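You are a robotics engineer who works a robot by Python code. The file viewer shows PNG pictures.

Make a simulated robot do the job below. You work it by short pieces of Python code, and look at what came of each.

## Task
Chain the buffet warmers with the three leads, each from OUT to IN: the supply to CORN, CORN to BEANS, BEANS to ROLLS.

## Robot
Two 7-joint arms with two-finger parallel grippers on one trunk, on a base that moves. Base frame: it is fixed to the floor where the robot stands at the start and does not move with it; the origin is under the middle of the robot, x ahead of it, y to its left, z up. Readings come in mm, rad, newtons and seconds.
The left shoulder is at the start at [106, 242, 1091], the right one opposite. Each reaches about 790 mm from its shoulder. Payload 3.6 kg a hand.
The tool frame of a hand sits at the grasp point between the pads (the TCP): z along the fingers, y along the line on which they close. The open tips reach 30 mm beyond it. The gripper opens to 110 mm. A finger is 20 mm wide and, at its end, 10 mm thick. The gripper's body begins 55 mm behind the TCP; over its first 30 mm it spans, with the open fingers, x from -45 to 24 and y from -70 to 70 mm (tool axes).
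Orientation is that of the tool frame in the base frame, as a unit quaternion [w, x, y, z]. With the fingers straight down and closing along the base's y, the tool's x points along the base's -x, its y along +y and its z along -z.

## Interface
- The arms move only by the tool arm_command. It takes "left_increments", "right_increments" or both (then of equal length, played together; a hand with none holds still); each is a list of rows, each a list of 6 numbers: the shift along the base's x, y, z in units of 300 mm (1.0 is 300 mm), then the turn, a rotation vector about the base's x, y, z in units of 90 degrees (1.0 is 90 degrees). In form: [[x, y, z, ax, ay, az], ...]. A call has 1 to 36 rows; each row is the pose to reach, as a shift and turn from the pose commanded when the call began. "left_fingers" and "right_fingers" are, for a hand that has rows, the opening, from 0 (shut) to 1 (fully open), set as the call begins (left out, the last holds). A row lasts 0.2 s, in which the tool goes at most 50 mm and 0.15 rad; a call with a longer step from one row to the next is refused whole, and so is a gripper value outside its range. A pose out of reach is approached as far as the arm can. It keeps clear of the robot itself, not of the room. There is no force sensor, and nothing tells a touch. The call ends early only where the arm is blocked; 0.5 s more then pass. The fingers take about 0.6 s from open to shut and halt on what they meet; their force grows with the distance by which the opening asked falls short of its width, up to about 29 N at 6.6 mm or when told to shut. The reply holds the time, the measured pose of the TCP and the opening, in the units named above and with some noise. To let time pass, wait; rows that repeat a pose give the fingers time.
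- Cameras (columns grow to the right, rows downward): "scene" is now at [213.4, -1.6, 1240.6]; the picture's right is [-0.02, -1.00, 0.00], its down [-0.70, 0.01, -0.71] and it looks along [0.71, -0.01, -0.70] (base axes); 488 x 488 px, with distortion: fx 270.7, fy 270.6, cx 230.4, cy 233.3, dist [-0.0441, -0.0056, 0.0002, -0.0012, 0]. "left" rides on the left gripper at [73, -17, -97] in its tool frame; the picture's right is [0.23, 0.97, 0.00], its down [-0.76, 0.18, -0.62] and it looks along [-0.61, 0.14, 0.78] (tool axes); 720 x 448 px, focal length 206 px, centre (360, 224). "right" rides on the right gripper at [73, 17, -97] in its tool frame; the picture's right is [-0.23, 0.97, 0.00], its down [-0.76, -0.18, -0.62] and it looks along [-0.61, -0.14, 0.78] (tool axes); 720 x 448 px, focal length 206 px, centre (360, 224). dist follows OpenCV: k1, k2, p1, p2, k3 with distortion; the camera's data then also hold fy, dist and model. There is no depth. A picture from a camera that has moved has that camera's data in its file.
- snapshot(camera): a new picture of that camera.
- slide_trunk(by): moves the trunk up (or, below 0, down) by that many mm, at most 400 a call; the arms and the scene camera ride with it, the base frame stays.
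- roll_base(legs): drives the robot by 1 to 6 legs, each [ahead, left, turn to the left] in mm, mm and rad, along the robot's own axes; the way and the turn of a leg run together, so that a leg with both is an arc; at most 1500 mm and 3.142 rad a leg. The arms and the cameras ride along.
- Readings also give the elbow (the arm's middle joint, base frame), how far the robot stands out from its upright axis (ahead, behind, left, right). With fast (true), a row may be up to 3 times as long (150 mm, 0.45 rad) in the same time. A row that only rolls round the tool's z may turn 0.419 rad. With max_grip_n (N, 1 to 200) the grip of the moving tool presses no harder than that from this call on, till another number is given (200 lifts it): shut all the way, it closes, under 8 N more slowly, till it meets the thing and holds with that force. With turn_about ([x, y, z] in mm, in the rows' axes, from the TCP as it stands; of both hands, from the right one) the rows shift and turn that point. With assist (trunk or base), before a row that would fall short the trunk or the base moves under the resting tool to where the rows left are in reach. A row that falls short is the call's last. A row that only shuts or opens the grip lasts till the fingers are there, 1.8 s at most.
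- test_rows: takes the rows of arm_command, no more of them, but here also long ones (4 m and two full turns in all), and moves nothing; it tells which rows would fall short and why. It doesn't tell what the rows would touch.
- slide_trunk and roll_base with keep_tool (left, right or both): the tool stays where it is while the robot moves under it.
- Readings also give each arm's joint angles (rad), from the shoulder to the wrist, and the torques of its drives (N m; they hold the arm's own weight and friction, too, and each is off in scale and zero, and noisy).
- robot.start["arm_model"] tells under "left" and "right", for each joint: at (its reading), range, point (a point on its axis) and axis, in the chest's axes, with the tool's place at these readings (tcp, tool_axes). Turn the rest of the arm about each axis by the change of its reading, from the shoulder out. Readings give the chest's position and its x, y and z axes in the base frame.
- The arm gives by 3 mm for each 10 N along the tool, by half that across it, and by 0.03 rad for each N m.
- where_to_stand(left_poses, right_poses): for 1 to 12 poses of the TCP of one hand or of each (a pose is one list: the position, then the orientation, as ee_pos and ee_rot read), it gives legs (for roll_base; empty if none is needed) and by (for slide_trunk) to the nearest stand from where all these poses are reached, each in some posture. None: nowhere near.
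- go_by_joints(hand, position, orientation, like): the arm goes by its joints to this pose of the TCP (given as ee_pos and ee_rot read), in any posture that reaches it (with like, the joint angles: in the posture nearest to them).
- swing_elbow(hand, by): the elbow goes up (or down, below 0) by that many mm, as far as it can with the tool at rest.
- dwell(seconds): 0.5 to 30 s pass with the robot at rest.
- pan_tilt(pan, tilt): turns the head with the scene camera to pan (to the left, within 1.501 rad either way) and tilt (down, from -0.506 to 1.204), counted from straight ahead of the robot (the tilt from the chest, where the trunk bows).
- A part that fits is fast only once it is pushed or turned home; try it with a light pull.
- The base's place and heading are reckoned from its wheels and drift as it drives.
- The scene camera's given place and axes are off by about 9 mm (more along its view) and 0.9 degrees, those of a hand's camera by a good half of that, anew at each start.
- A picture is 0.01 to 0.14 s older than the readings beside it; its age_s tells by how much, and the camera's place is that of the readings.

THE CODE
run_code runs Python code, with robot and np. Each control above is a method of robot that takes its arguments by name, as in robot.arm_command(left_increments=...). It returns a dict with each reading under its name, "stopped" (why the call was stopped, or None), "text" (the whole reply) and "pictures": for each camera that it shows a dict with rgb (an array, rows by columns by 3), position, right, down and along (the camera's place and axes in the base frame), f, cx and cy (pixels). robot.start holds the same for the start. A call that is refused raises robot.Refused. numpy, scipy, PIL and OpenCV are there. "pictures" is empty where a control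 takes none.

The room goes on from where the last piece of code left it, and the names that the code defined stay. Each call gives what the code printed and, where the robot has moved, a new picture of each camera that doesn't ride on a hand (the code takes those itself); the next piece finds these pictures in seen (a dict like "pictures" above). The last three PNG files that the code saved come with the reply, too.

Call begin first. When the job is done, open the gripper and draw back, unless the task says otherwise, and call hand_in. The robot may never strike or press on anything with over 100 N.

Request:
begin()

```text
The code runs in /workdir/runs/start0.
time: 0.0
left_ee_pos: [398.1, 104.8, 1098.8]
left_ee_rot: [0.0, 0.0, 1.0, -0.001]
left_opening: 110.1
left_joint angles: [2.613, 0.546, -1.803, 1.977, 2.845, -1.831, 1.908]
left_joint torques: [10.52, -0.12, 4.65, -3.86, 0.13, 0.05, 0.09]
left_elbow: [308.3, 379.8, 1287.3]
right_ee_pos: [361.1, -198.0, 989.4]
right_ee_rot: [0.0, 0.0, 1.0, 0.001]
right_opening: 110.2
right_joint angles: [2.37, 0.941, -1.81, 2.398, 2.508, -1.794, 1.962]
right_joint torques: [6.65, -2.84, 6.06, -2.53, 0.01, 0.0, 0.01]
right_elbow: [286.2, -476.4, 1195.7]
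trunk travel left (down, up): [-209.0, 554.0]
robot x, y, heading: [3.3, -0.8, 0.001]
stands out: [454.0, 284.0, 445.0, 544.0]
chest position: [87.8, 0.6, 1097.0]
chest axes: [[0.9703, 0.0, -0.2418], [0.0, 1.0, 0.0001], [0.2418, -0.0001, 0.9703]]
head pan, tilt: [-0.017, 0.777]
at 0 s; pictures: scene
```

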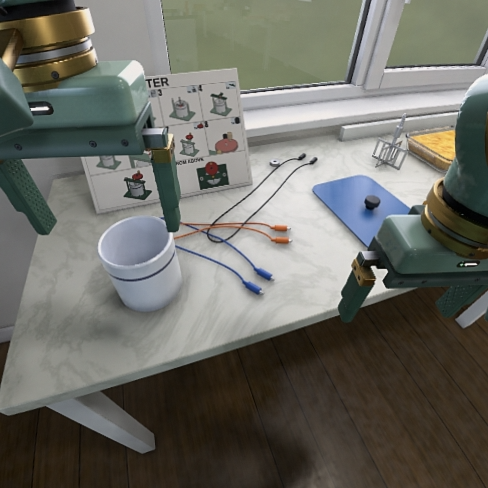

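```python
from PIL import Image
import numpy as np
print(robot.start.keys())
print(robot.start['arm_model'])
def save(p,name,scale=1):
    im=Image.fromarray(p['rgb'])
    if scale!=1: im=im.resize((int(im.width*scale),int(im.height*scale)),Image.LANCZOS)
    im.save(name)
for c in ['scene','left','right']:
    r=robot.snapshot(camera=c)
    p=r['pictures'][c]
    print(c,{k:v for k,v in p.items() if k!='rgb'})
    save(p,c+'.png',2)
```

```text
dict_keys(['stopped', 'text', 'time', 'left_ee_pos', 'left_ee_rot', 'left_opening', 'left_joint angles', 'left_joint torques', 'left_elbow', 'right_ee_pos', 'right_ee_rot', 'right_opening', 'right_joint angles', 'right_joint torques', 'right_elbow', 'trunk travel left (down, up)', 'robot x, y, heading', 'stands out', 'chest position', 'chest axes', 'head pan, tilt', 'pictures', 'arm_model'])
{'left': {'at': [2.61276, 0.54542, -1.80293, 1.97833, 2.84524, -1.8305, 1.90712], 'range': [[-1.15192, 2.96706], [-0.40143, 2.56563], [-2.56563, 2.56563], [0.03491, 2.51327], [-2.86234, 2.86234], [-2.86234, 2.86234], [-3.00197, 3.00197]], 'point': [[19.3, 173.7, 0.1], [19.3, 241.8, 0.1], [59.7, 290.3, 69.3], [167.0, 379.4, 239.8], [206.3, 294.3, 263.4], [254.4, 104.5, 263.7], [267.7, 104.5, 210.3]], 'axis': [[0.0, -1.0, 0.0001], [-0.8637, 0.0, 0.504], [-0.4309, -0.5188, -0.7384], [0.7804, 0.1966, -0.5935], [-0.2452, 0.9695, -0.0014], [-0.9144, 0.285, 0.2874], [-0.2422, -0.0004, 0.9702]], 'slides': [False, False, False, False, False, False, False], 'tcp': [300.4, 104.5, 79.4], 'tool_axes': [[-0.9702, -0.0006, -0.2422], [-0.0007, 1.0, 0.0003], [0.2422, 0.0004, -0.9702]]}, 'right': {'at': [2.37086, 0.94073, -1.81008, 2.39791, 2.50821, -1.7935, 1.96105], 'range': [[-1.15192, 2.96706], [-0.40143, 2.56563], [-2.56563, 2.56563], [0.03491, 2.51327],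 [-2.86234, 2.86234], [-2.86234, 2.86234], [-3.00197, 3.00197]], 'point': [[19.3, -173.6, 0.2], [19.3, -241.6, 0.2], [57.7, -317.3, 39.8], [168.2, -477.0, 143.8], [208.6, -390.2, 156.8], [244.4, -197.8, 148.7], [257.7, -197.8, 95.3]], 'axis': [[0.0, -1.0, 0.0001], [0.7178, 0.0, -0.6962], [0.4102, -0.808, 0.423], [-0.5641, 0.1396, 0.8138], [0.1832, 0.9822, -0.0415], [0.898, 0.3294, -0.2917], [0.2418, -0.0001, -0.9703]], 'slides': [False, False, False, False, False, False, False], 'tcp': [290.4, -197.9, -35.7], 'tool_axes': [[-0.9703, 0.0001, -0.2418], [0.0001, 1.0, -0.0001], [0.2418, -0.0001, -0.9703]]}}
scene {'position': array([ 213.4,   -1.6, 1240.6]), 'right': array([-0.0167, -0.9999,  0.    ]), 'down': array([-0.7011,  0.0118, -0.7129]), 'along': array([ 0.7128, -0.0119, -0.7012]), 'f': 270.7, 'cx': 230.4, 'cy': 233.3, 'fy': 270.6, 'dist': array([-0.0441, -0.0056,  0.0002, -0.0012,  0.    ]), 'model': 'radial', 'age_s': 0.033}
left {'position': array([ 325.7,   87. , 1197.1]), 'right': array([-2.281e-01,  9.736e-01,  7.000e-04]), 'down': array([0.7616, 0.1779, 0.6232]), 'along': array([ 0.6066,  0.1427, -0.7821]), 'f': 206.2, 'cx': 360.0, 'cy': 224.0, 'age_s': 0.029}
right {'position': array([ 286.8, -181.2, 1087.5]), 'right': array([ 0.2269,  0.9739, -0.0014]), 'down': array([ 0.7625, -0.1768,  0.6224]), 'along': array([ 0.6059, -0.1423, -0.7827]), 'f': 206.2, 'cx': 360.0, 'cy': 224.0, 'age_s': 0.026}
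at 0 s; pictures: scene.png, left.png, right.png
```

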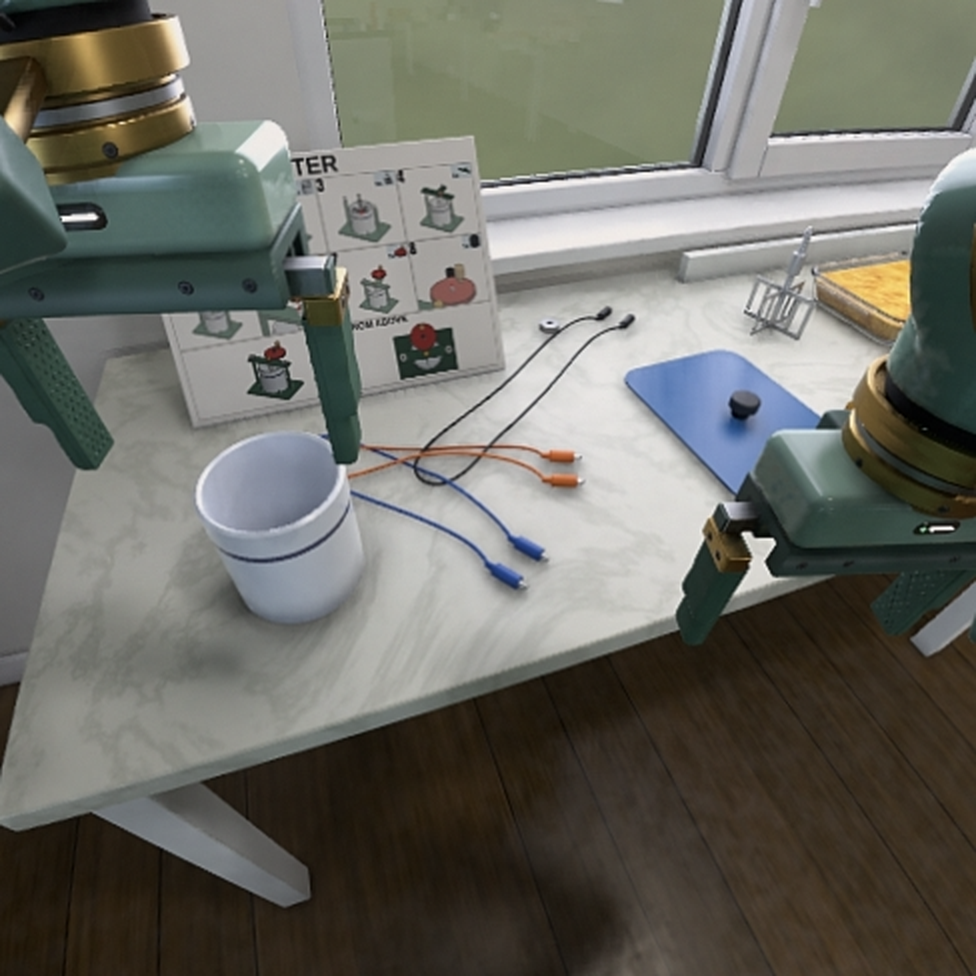

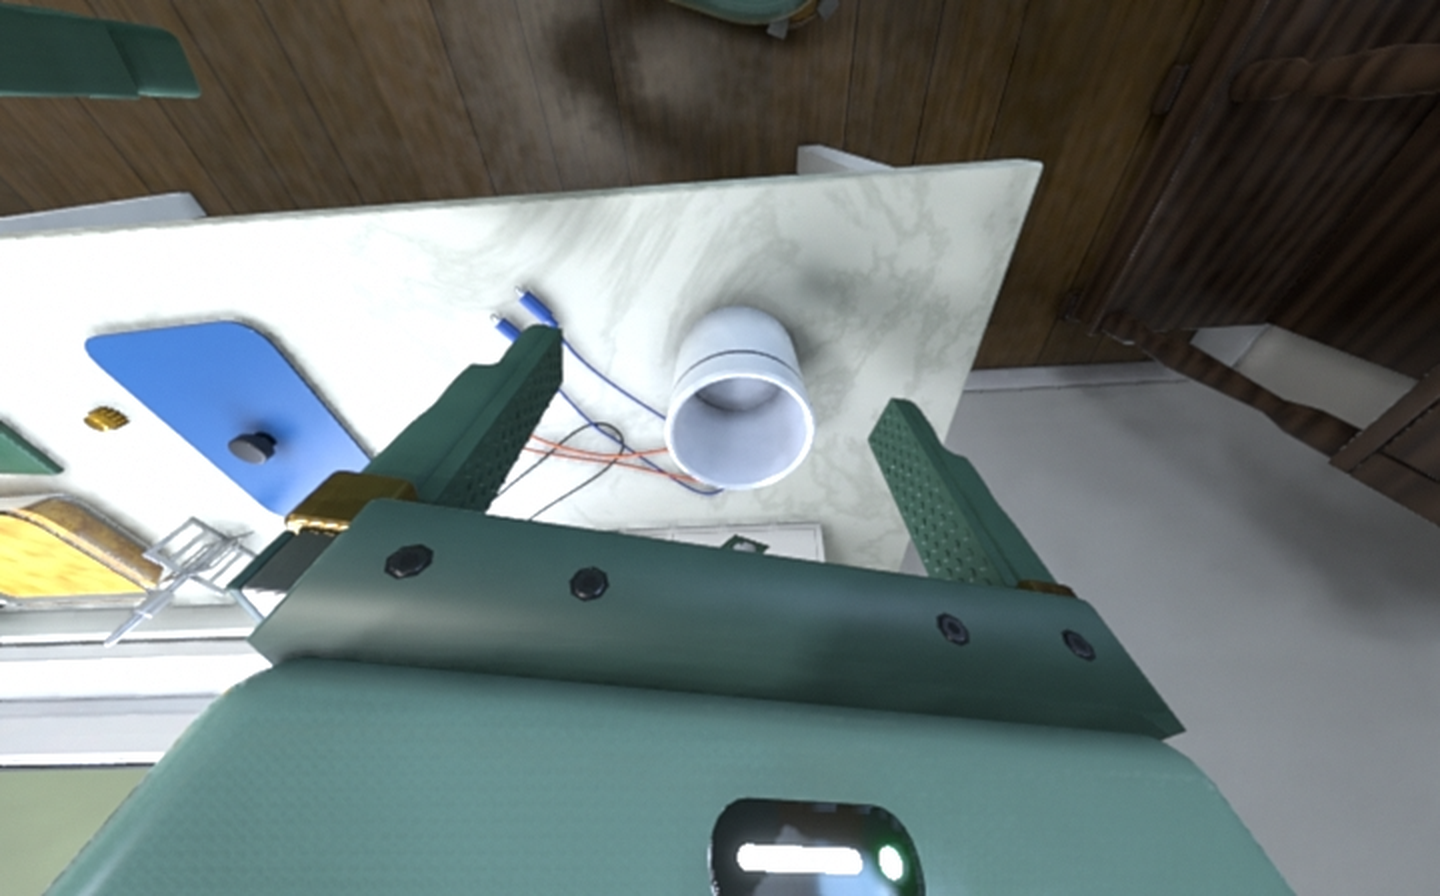

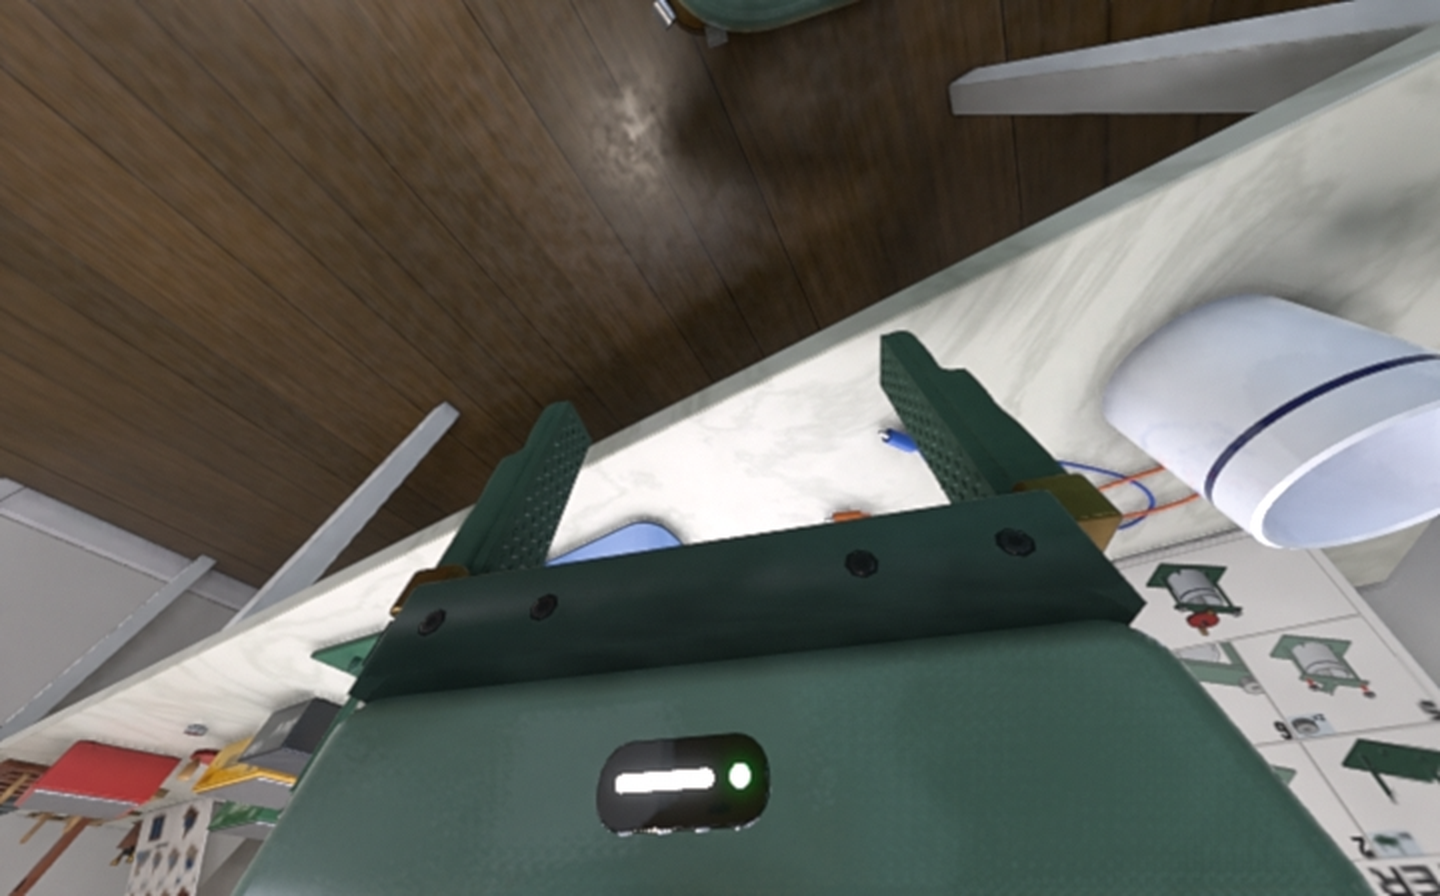

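```python
def snap(c):
    return robot.snapshot(camera=c)['pictures'][c]
ims=[]
for pan in [1.45,0.7,0,-0.7,-1.45]:
    r=robot.pan_tilt(pan=pan,tilt=0.3)
    ims.append(snap('scene'))
def tile(ps,cols,name,scale=1):
    h,w=ps[0].shape[:2]
    rows=(len(ps)+cols-1)//cols
    A=np.zeros((rows*h,cols*w,3),np.uint8)
    for i,p in enumerate(ps):
        A[(i//cols)*h:(i//cols+1)*h,(i%cols)*w:(i%cols+1)*w]=p
    im=Image.fromarray(A)
    if scale!=1: im=im.resize((int(im.width*scale),int(im.height*scale)),Image.LANCZOS)
    im.save(name)
tile([p['rgb'] for p in ims[:2]],2,'a.png',1.7)
tile([p['rgb'] for p in ims[2:3]],1,'b.png',1.7)
tile([p['rgb'] for p in ims[3:]],2,'c.png',1.7)
for p in ims: print(p['position'],p['along'])
```

```text
[ 135.4  104.8 1288.3] [ 0.1154  0.948  -0.2965]
[ 203.4   67.9 1288.2] [ 0.7305  0.6151 -0.2969]
[ 228.2   -0.  1288.2] [ 9.549e-01  9.000e-04 -2.970e-01]
[ 203.3  -68.2 1288.2] [ 0.7296 -0.616  -0.297 ]
[ 135.2 -104.9 1288.3] [ 0.1139 -0.9482 -0.2966]
at 8 s; pictures: scene, a.png, b.png, c.png
```

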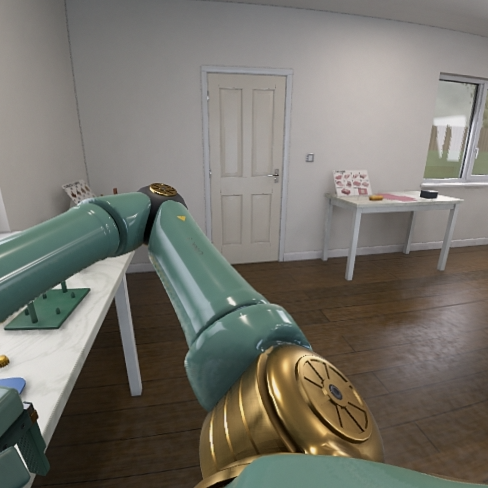

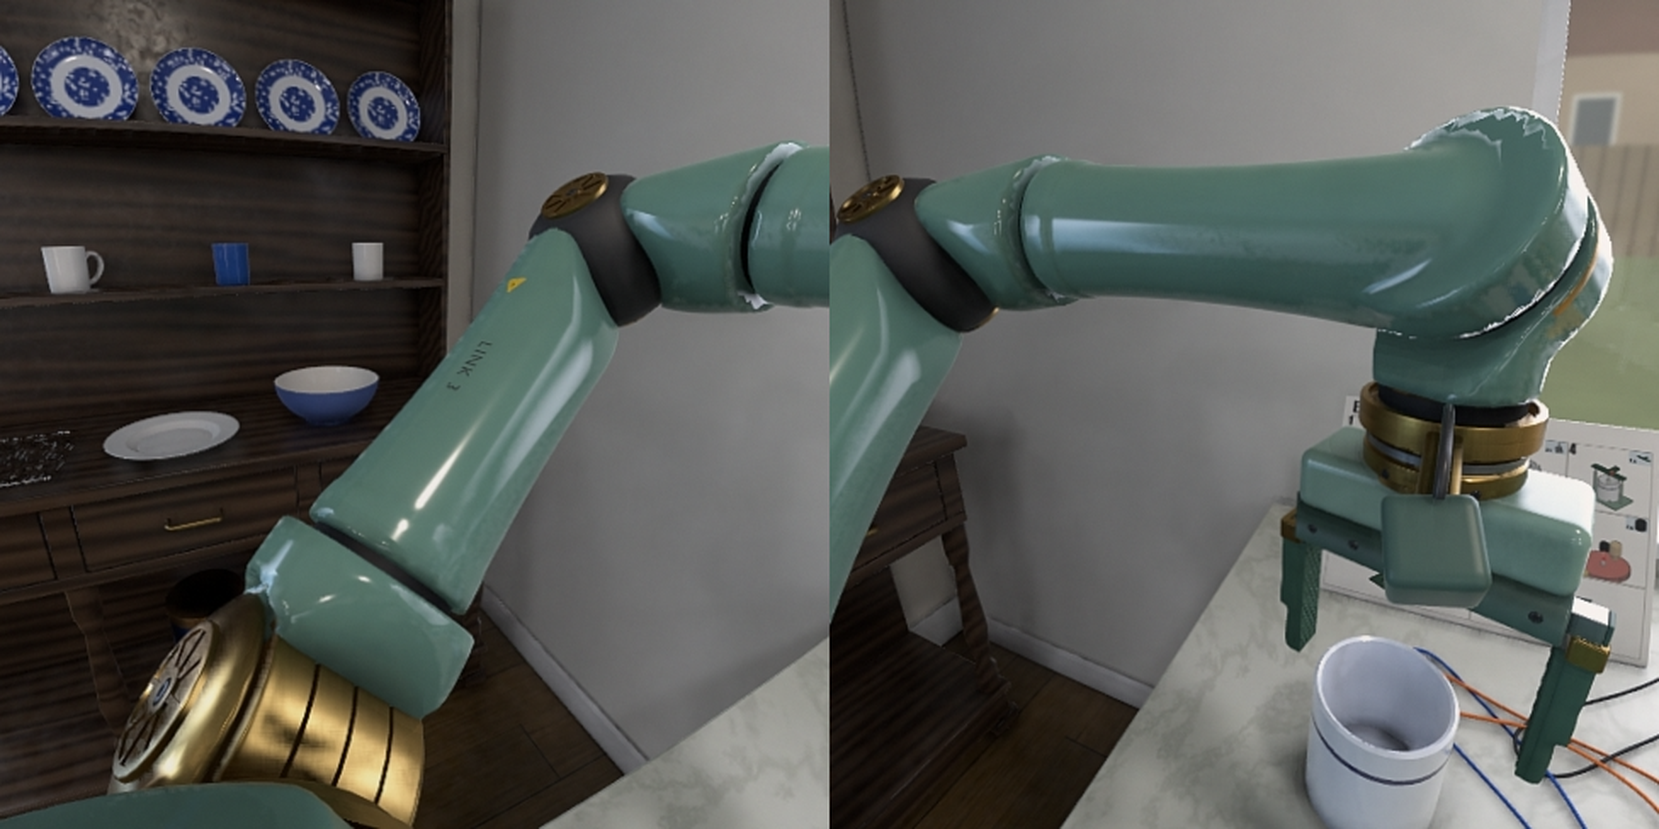

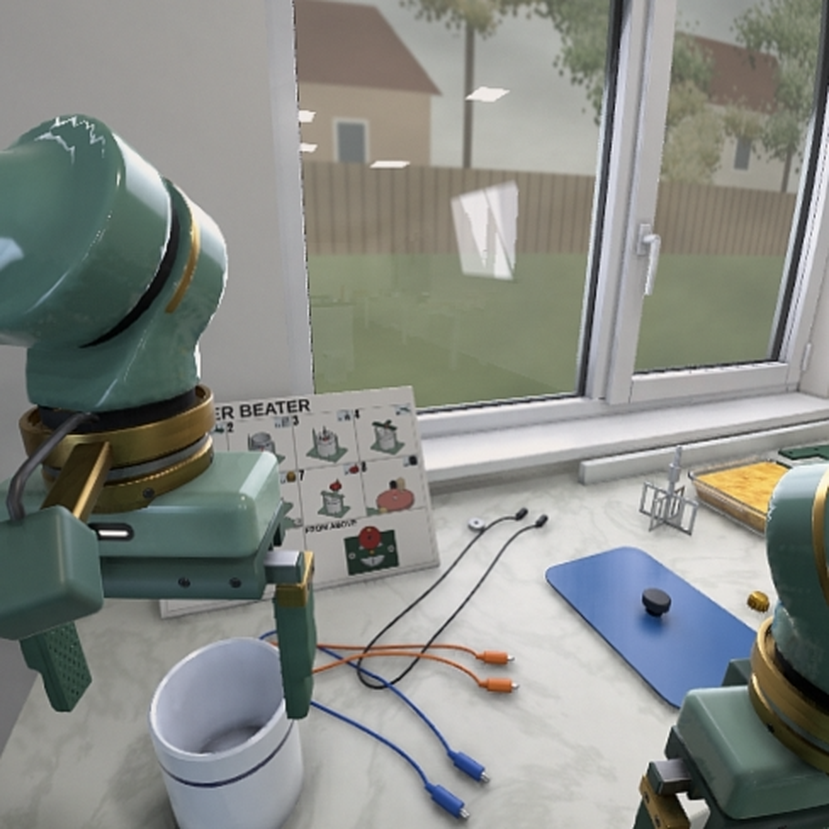

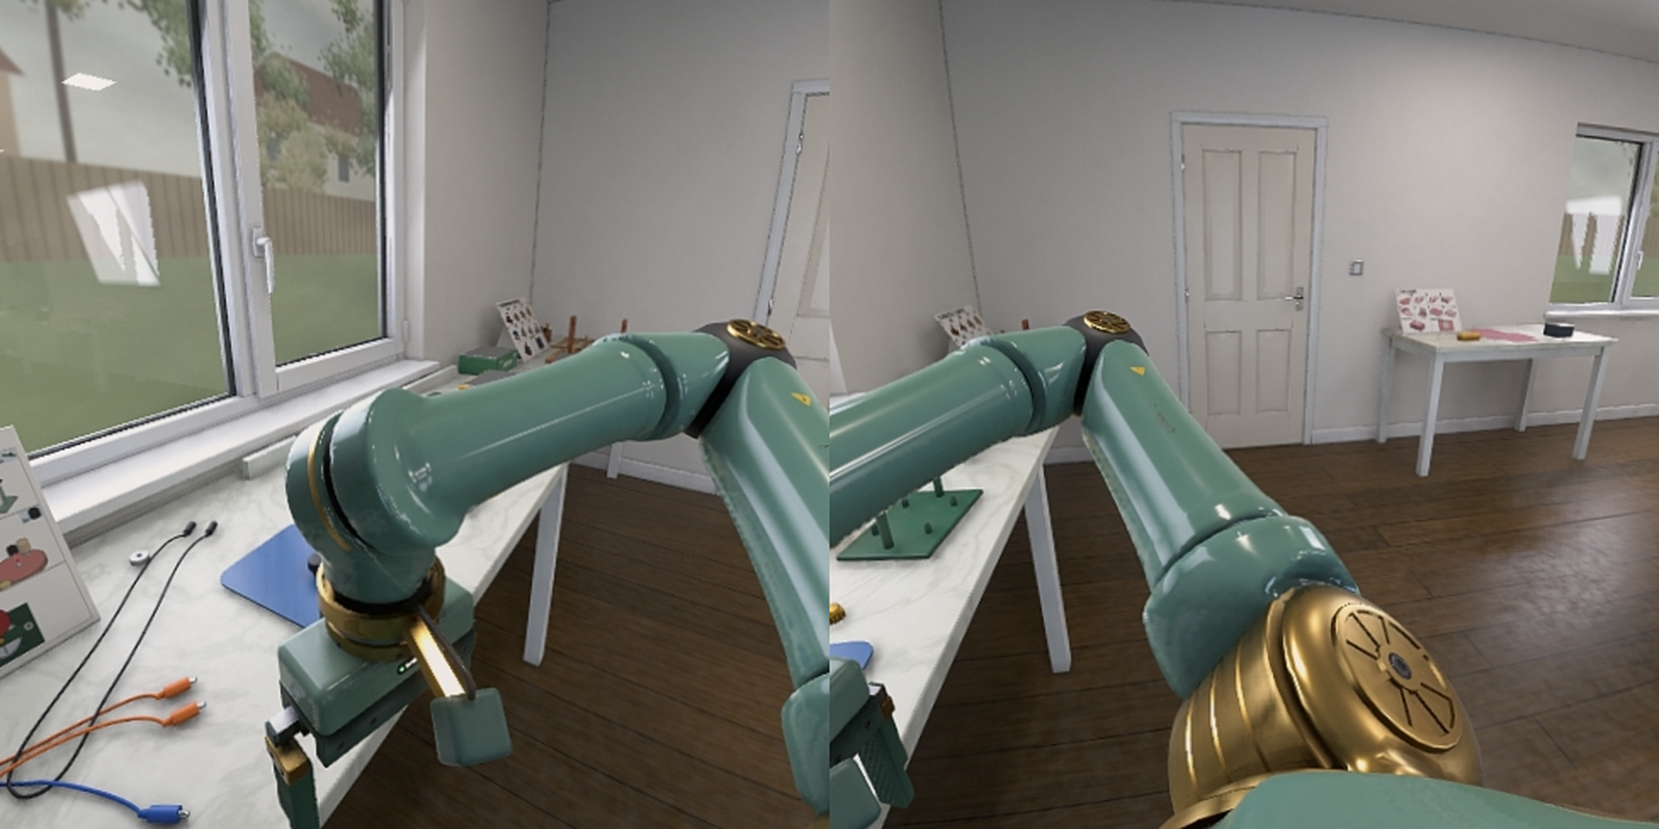

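```python
r=robot.slide_trunk(by=200)
print(r['text'])
r=robot.swing_elbow(hand='right',by=-250)
print(r['text'])
ims=[]
for pan,tilt in [(-0.5,0.6),(-1.0,0.5)]:
    r=robot.pan_tilt(pan=pan,tilt=tilt)
    ims.append(snap('scene'))
save(ims[0],'a.png',2);save(ims[1],'b.png',2)
```

```text
time: 10.9
left_ee_pos: [398.9, 104.1, 1298.5]
left_ee_rot: [-0.002, 0.001, 1.0, 0.0]
left_opening: 110.1
left_joint angles: [2.416, 0.466, -1.918, 1.759, 2.824, -1.826, 1.721]
left_joint torques: [11.52, 0.4, 4.79, -3.86, 0.08, 0.14, -0.01]
left_elbow: [260.6, 356.7, 1494.4]
right_ee_pos: [362.2, -199.2, 1189.0]
right_ee_rot: [-0.001, 0.001, 1.0, 0.001]
right_opening: 110.2
right_joint angles: [2.218, 0.853, -1.934, 2.176, 2.459, -1.73, 1.761]
right_joint torques: [7.93, -2.0, 7.18, -1.97, -0.01, 0.04, 0.02]
right_elbow: [241.5, -455.5, 1409.5]
trunk travel left (down, up): [-409.0, 354.0]
robot x, y, heading: [3.4, -0.8, 0.001]
stands out: [455.0, 284.0, 426.0, 529.0]
chest position: [25.7, 0.3, 1293.5]
chest axes: [[0.9976, 0.0, -0.0694], [0.0, 1.0, 0.0001], [0.0694, -0.0001, 0.9976]]
head pan, tilt: [-1.45, 0.3]
time: 12.6
left_ee_pos: [399.0, 103.8, 1298.8]
left_ee_rot: [-0.001, 0.001, 1.0, 0.0]
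left_opening: 110.1
left_joint angles: [2.428, 0.463, -1.93, 1.759, 2.827, -1.813, 1.709]
left_joint torques: [11.33, -0.42, 4.77, -3.82, 0.09, 0.12, 0.03]
left_elbow: [257.7, 360.3, 1492.4]
right_ee_pos: [360.2, -197.1, 1190.2]
right_ee_rot: [0.0, 0.001, 1.0, 0.001]
right_opening: 110.2
right_joint angles: [1.4, 0.784, -0.969, 2.176, 2.843, -2.717, 2.532]
right_joint torques: [8.44, 0.43, 6.46, -0.03, -0.1, 0.13, -0.04]
right_elbow: [278.6, -447.5, 1251.7]
right hand out of reach, approached as far as the arm can: row 1
trunk travel left (down, up): [-409.0, 354.0]
robot x, y, heading: [3.3, -0.8, 0.001]
stands out: [453.0, 284.0, 426.0, 519.0]
chest position: [24.1, -0.7, 1292.9]
chest axes: [[0.9976, 0.0, -0.0686], [0.0001, 1.0, 0.0001], [0.0686, -0.0001, 0.9976]]
head pan, tilt: [-1.452, 0.3]
at 16 s; pictures: scene, a.png, b.png
```

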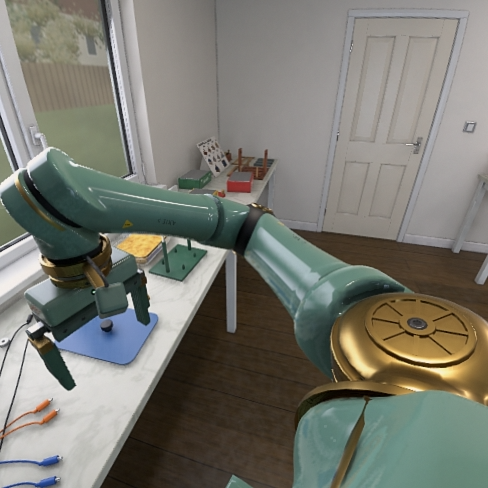

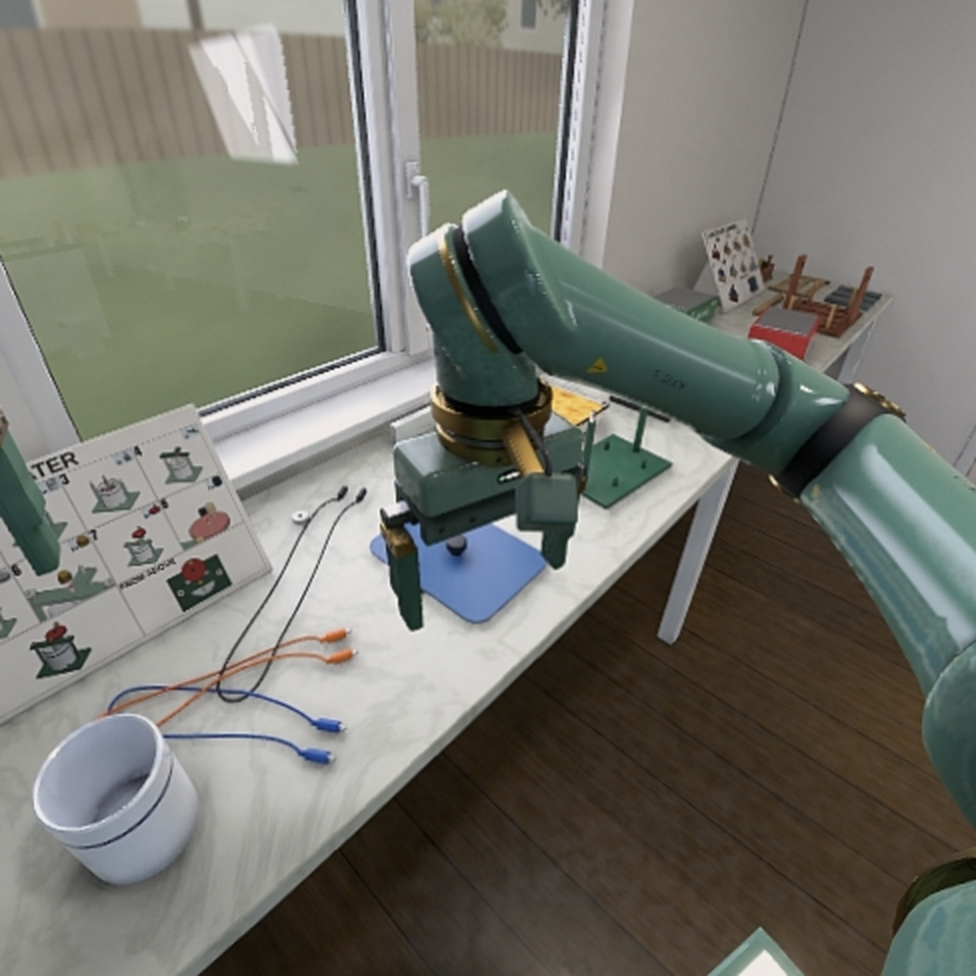

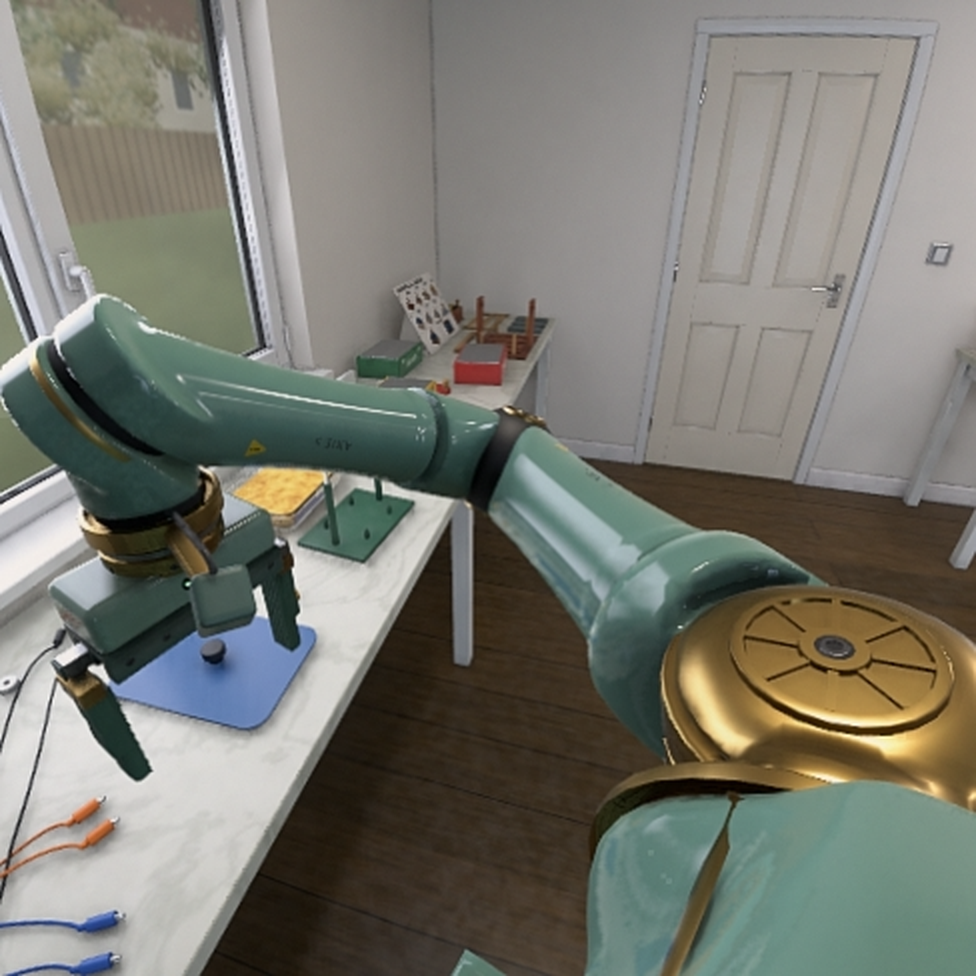

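```python
import cv2
from scipy.spatial.transform import Rotation as Rot
def ray(p,u,v):
    if 'dist' in p and p.get('dist') is not None:
        K=np.array([[p['f'],0,p['cx']],[0,p.get('fy',p['f']),p['cy']],[0,0,1]])
        x,y=cv2.undistortPoints(np.array([[[u,v]]],float),K,np.array(p['dist'],float))[0,0]
    else:
        x=(u-p['cx'])/p['f'];y=(v-p['cy'])/p['f']
    d=x*np.array(p['right'])+y*np.array(p['down'])+np.array(p['along'])
    return np.array(p['position'],float),d/np.linalg.norm(d)
def onz(p,u,v,z):
    o,d=ray(p,u,v); return o+d*(z-o[2])/d[2]
def proj(p,X):
    X=np.atleast_2d(np.array(X,float))-p['position']
    x=X@p['right']/(X@p['along']);y=X@p['down']/(X@p['along'])
    if 'dist' in p:
        k1,k2,p1,p2,k3=p['dist'];r2=x*x+y*y
        s=1+k1*r2+k2*r2**2+k3*r2**3
        x,y=x*s+2*p1*x*y+p2*(r2+2*x*x),y*s+p1*(r2+2*y*y)+2*p2*x*y
    return np.c_[x*p['f']+p['cx'],y*p.get('fy',p['f'])+p['cy']]
def tri(obs):
    A=np.zeros((3,3));b=np.zeros(3);rs=[]
    for p,u,v in obs:
        o,d=ray(p,u,v);M=np.eye(3)-np.outer(d,d);A+=M;b+=M@o;rs.append((o,M))
    X=np.linalg.solve(A,b)
    return X,[round(float(np.linalg.norm(M@(X-o))),1) for o,M in rs]
np.set_printoptions(precision=3,suppress=True,linewidth=150)
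s0=robot.start['pictures']['scene']
print('blue1',tri([(s0,254,288),(ims[0],317/2,756/2)]))
print('blue2',tri([(s0,264,274),(ims[0],328/2,725/2)]))
print('or',tri([(s0,282,240.5),(ims[0],341/2,656/2)]))
print('blk',tri([(s0,314,160),(ims[0],361/2,494/2)]))
for z in [750,780]:
    print(z,[onz(s0,u,v,z) for u,v in [(1,410),(200,361),(340,308)]])
    print([onz(ims[1],u/2,v/2,z) for u,v in [(185,972),(455,500),(555,320),(478,385),(385,378)]])
print([onz(ims[1],u/2,v/2,0) for u,v in [(463,665),(645,463),(797,483)]])
```

```text
blue1 (array([517.119, -53.968, 788.256]), [0.9, 0.9])
blue2 (array([553.908, -78.514, 783.697]), [1.5, 1.5])
or (array([ 639.143, -127.166,  796.029]), [0.8, 0.8])
blk (array([ 972.156, -279.351,  812.075]), [2.0, 2.0])
750 [array([311.079, 366.978, 750.   ]), array([392.635,  48.778, 750.   ]), array([ 491.337, -229.737,  750.   ])]
[array([ 454.654, -107.967,  750.   ]), array([  728.009, -1039.607,   750.   ]), array([ 1286.628, -2901.393,   750.   ]), array([ 1106.645, -1776.957,   750.   ]), array([ 1458.113, -1646.21 ,   750.   ])]
780 [array([305.106, 344.44 , 780.   ]), array([381.674,  45.698, 780.   ]), array([ 474.341, -215.786,  780.   ])]
[array([ 439.793, -107.053,  780.   ]), array([ 701.765, -999.895,  780.   ]), array([ 1237.121, -2784.15 ,   780.   ]), array([ 1064.633, -1706.54 ,   780.   ]), array([ 1401.465, -1581.238,   780.   ])]
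[array([  783.879, -1168.023,     0.   ]), array([  681.211, -2957.424,     0.   ]), array([  -96.858, -3185.149,     0.   ])]
at 16 s; pictures: none, as the robot has not moved
```

```python
def q2R(q): return Rot.from_quat([q[1],q[2],q[3],q[0]])
def R2q(R):
    q=R.as_quat(); return [float(q[3]),float(q[0]),float(q[1]),float(q[2])]
S={}
def upd(r):
    for k,v in r.items():
        if k not in('pictures',): S[k]=v
    return r
def state():
    return upd(robot.snapshot(camera='scene'))
def pose(h):
    return np.array(S[h+'_ee_pos'],float),q2R(S[h+'_ee_rot'])
def brief(r=None):
    r=r or S
    print('t',r.get('time'),'stopped',r.get('stopped'),'base',r.get('robot x, y, heading'))
    for h in('left','right'):
        print(' ',h,r[h+'_ee_pos'],r[h+'_ee_rot'],'open',r[h+'_opening'],'q',r[h+'_joint angles'])
    for l in r['text'].split('\n'):
        if ':' not in l or any(w in l for w in('reach','block','short','stopp','bump')): print('  !!',l)
def rows_to(h,p,R=None,step=40,astep=0.12,n=None):
    p0,R0=pose(h)
    dp=np.array(p,float)-p0
    rv=(R*R0.inv()).as_rotvec() if R is not None else np.zeros(3)
    if n is None: n=max(1,int(np.ceil(max(np.linalg.norm(dp)/step,np.linalg.norm(rv)/astep))))
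    return [list(np.r_[dp*(i/n)/300,rv*(i/n)/(np.pi/2)]) for i in range(1,n+1)]
r=state(); print(r.keys())
upd(robot.swing_elbow(hand='right',by=120))
rl=rows_to('left',[350,330,1230],n=8); rr=rows_to('right',[350,-330,1230],n=8)
upd(robot.arm_command(left_increments=rl,right_increments=rr)); brief()
upd(robot.roll_base(legs=[[-80,0,0],[0,0,0.287]])); brief()
upd(robot.pan_tilt(pan=-1.3,tilt=0.8))
save(snap('scene'),'a.png',2)
upd(robot.pan_tilt(pan=0,tilt=0.9))
save(snap('scene'),'b.png',2)
```

```text
dict_keys(['stopped', 'text', 'taken', 'pictures'])
t 19.8 stopped None base [3.3, -0.8, 0.001]
  left [349.4, 330.3, 1230.6] [-0.002, 0.001, 1.0, 0.0] open 110.1 q [2.501, 1.227, -2.101, 2.131, 2.653, -2.072, 1.552]
  right [348.7, -330.4, 1230.9] [0.0, 0.0, 1.0, 0.001] open 110.2 q [2.203, 1.262, -1.754, 2.131, 2.698, -2.225, 1.682]
t 21.9 stopped None base [-76.5, -0.4, 0.286]
  left [161.5, 415.3, 1230.8] [-0.002, -0.143, 0.99, 0.001] open 110.1 q [2.501, 1.227, -2.101, 2.131, 2.653, -2.07, 1.552]
  right [348.6, -217.6, 1230.1] [-0.002, -0.142, 0.99, 0.0] open 110.2 q [2.203, 1.262, -1.756, 2.131, 2.697, -2.225, 1.682]
at 25 s; pictures: scene, a.png, b.png
```

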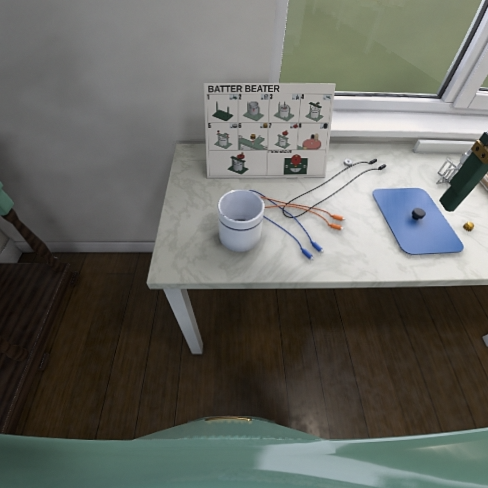

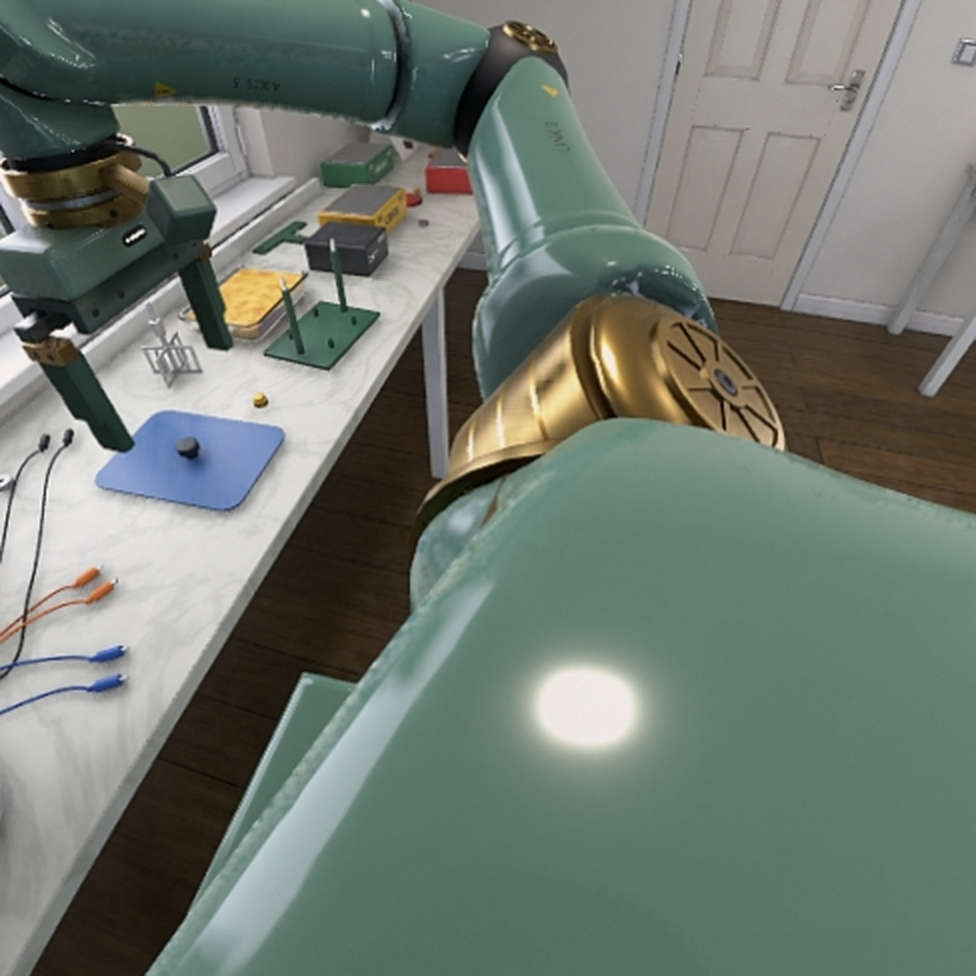

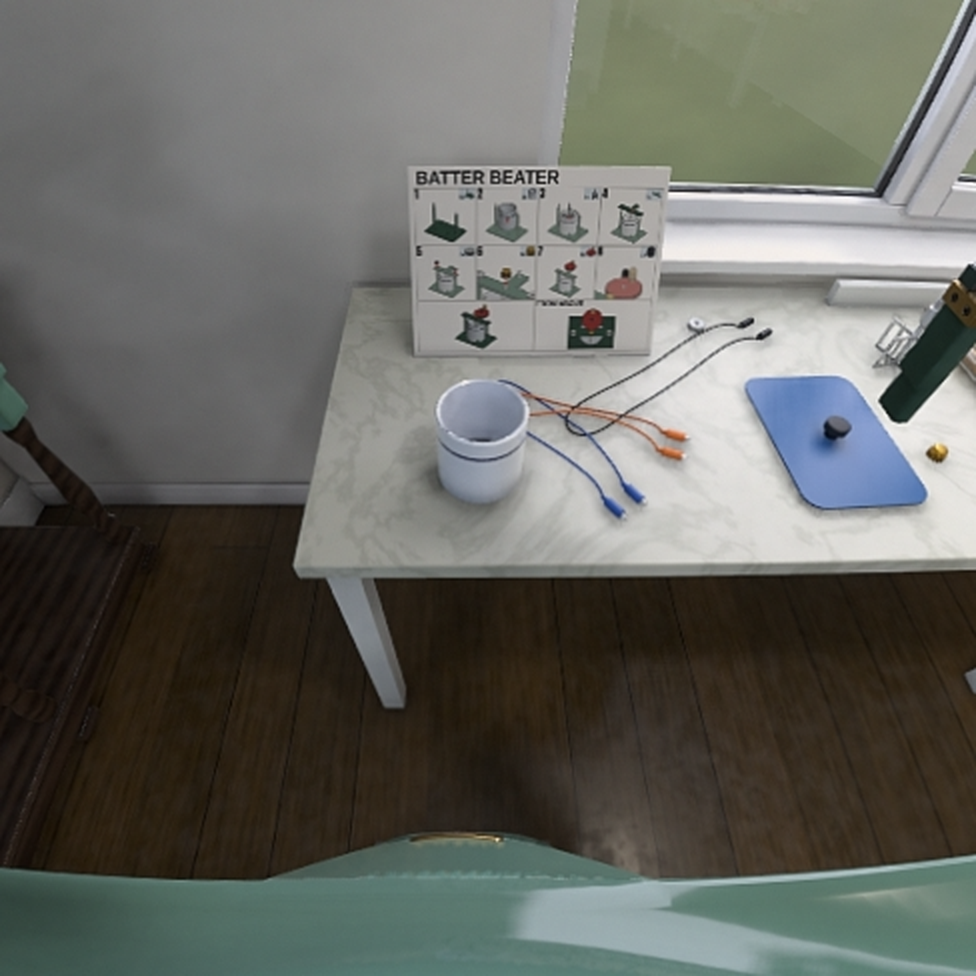

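```python
leadview0=snap('scene')
upd(robot.roll_base(legs=[[0,-1450,0]])); brief()
upd(robot.pan_tilt(pan=0,tilt=0.75))
w0=snap('scene')
save(w0,'b.png',3)
```

```text
t 33.8 stopped None base [346.3, -1413.0, 0.288]
  left [588.0, -1004.1, 1232.3] [-0.001, -0.142, 0.99, 0.0] open 110.1 q [2.501, 1.225, -2.101, 2.131, 2.653, -2.07, 1.552]
  right [775.4, -1638.6, 1229.9] [-0.001, -0.142, 0.99, 0.0] open 110.2 q [2.203, 1.262, -1.754, 2.131, 2.697, -2.225, 1.682]
at 35 s; pictures: scene, b.png
```

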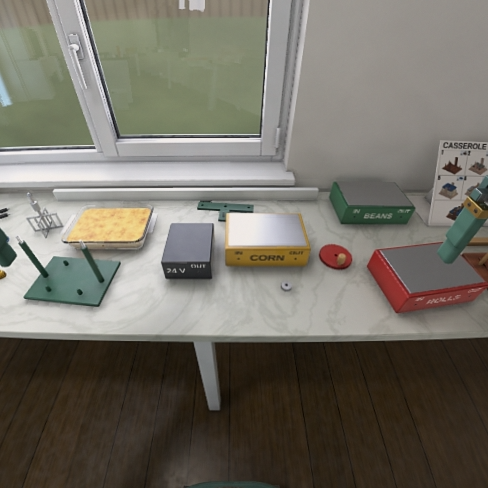

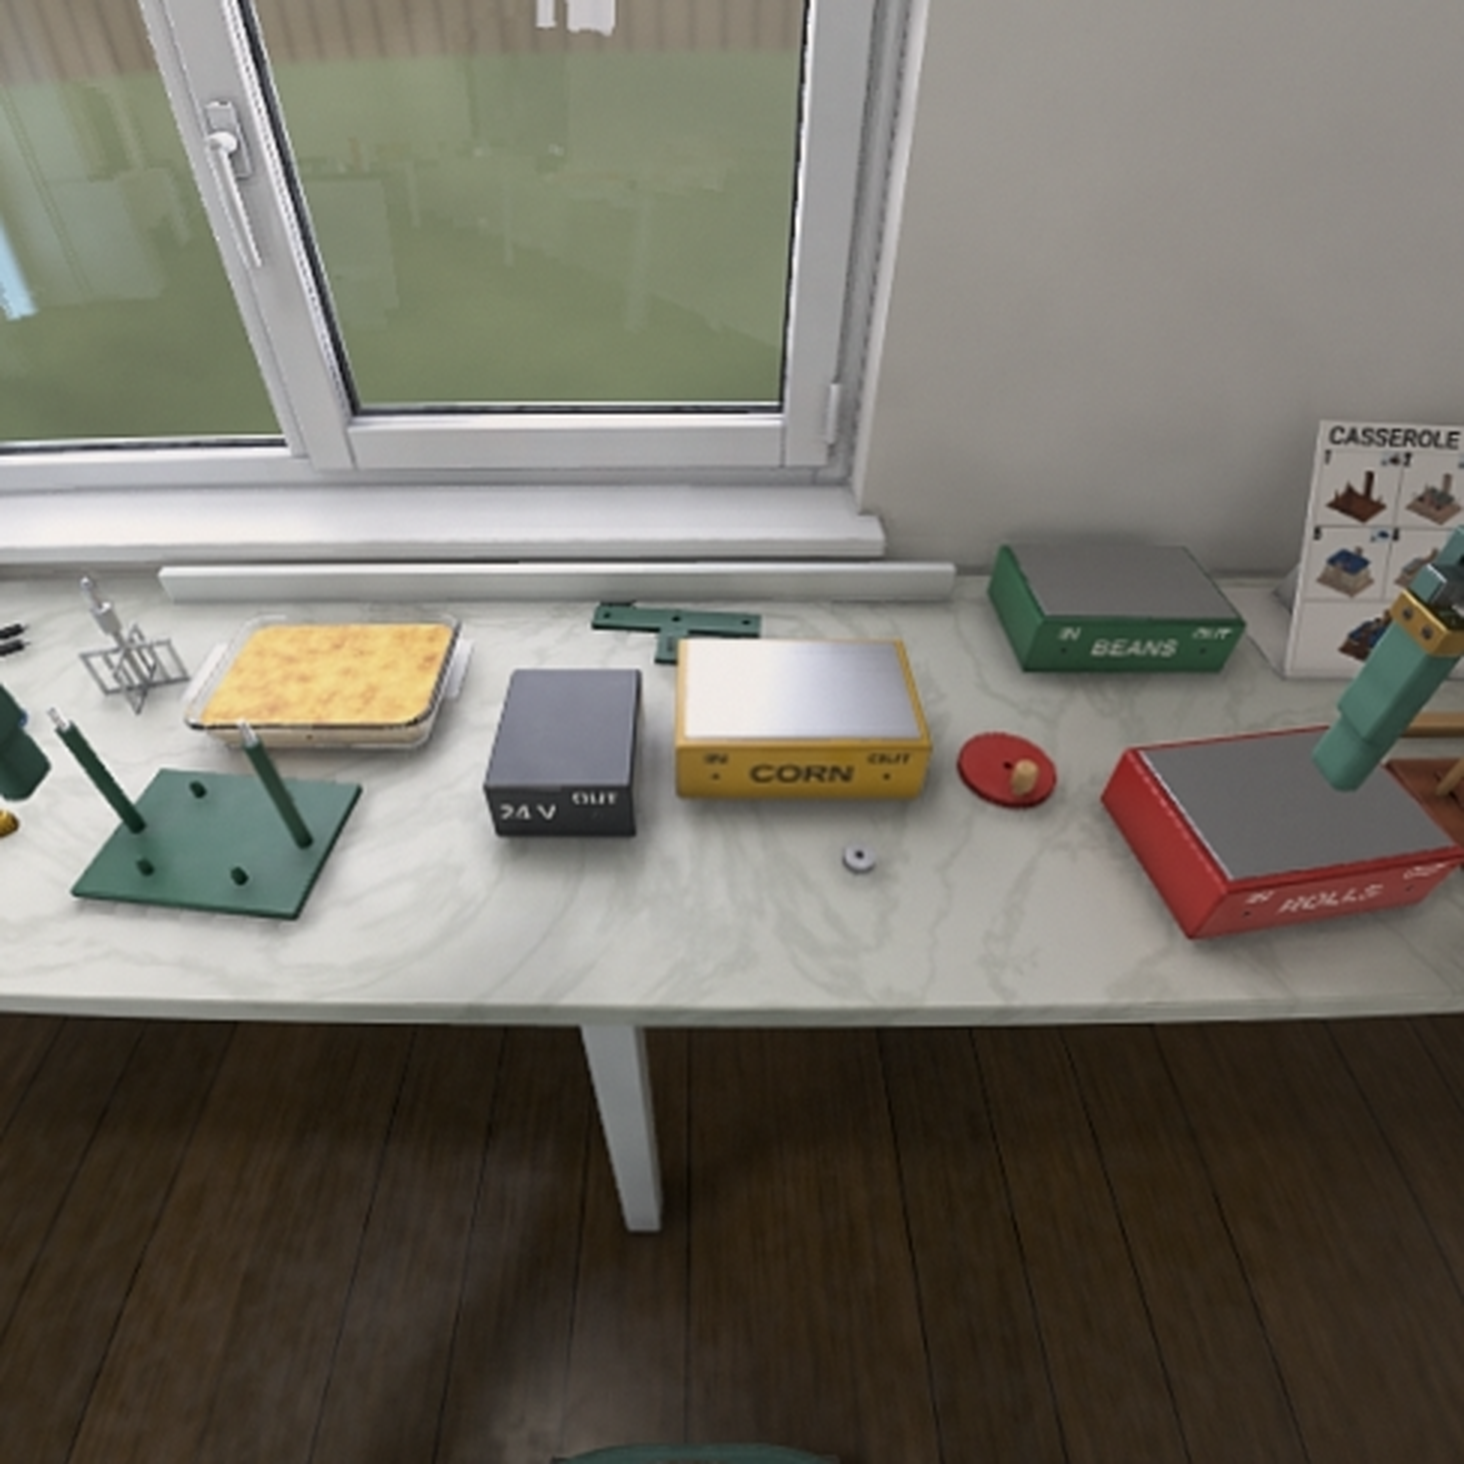

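```python
TH=0.287
RT=Rot.from_rotvec([0,0,TH])
def T(X): return RT.inv().apply(X)   # base -> table axes
def B(X): return RT.apply(X)
upd(robot.roll_base(legs=[[0,-480,0]])); brief()
upd(robot.slide_trunk(by=-130)); brief()
upd(robot.pan_tilt(pan=0,tilt=0.6))
w1=snap('scene')
save(w1,'b.png',3)
```

```text
t 38.4 stopped None base [486.7, -1879.5, 0.286]
  left [724.7, -1464.3, 1231.1] [-0.001, -0.143, 0.99, 0.0] open 110.1 q [2.501, 1.225, -2.101, 2.131, 2.653, -2.07, 1.552]
  right [914.2, -2098.1, 1231.4] [0.0, -0.144, 0.99, 0.001] open 110.2 q [2.203, 1.262, -1.754, 2.131, 2.697, -2.225, 1.682]
t 40.6 stopped None base [486.5, -1879.3, 0.286]
  left [723.7, -1465.4, 1101.9] [0.003, -0.143, 0.99, 0.001] open 110.1 q [2.363, 1.344, -1.751, 2.257, 2.779, -2.279, 1.773]
  right [913.1, -2099.1, 1101.8] [0.002, -0.142, 0.99, -0.001] open 110.2 q [2.192, 1.347, -1.562, 2.255, 2.81, -2.344, 1.833]
at 42 s; pictures: scene, b.png
```

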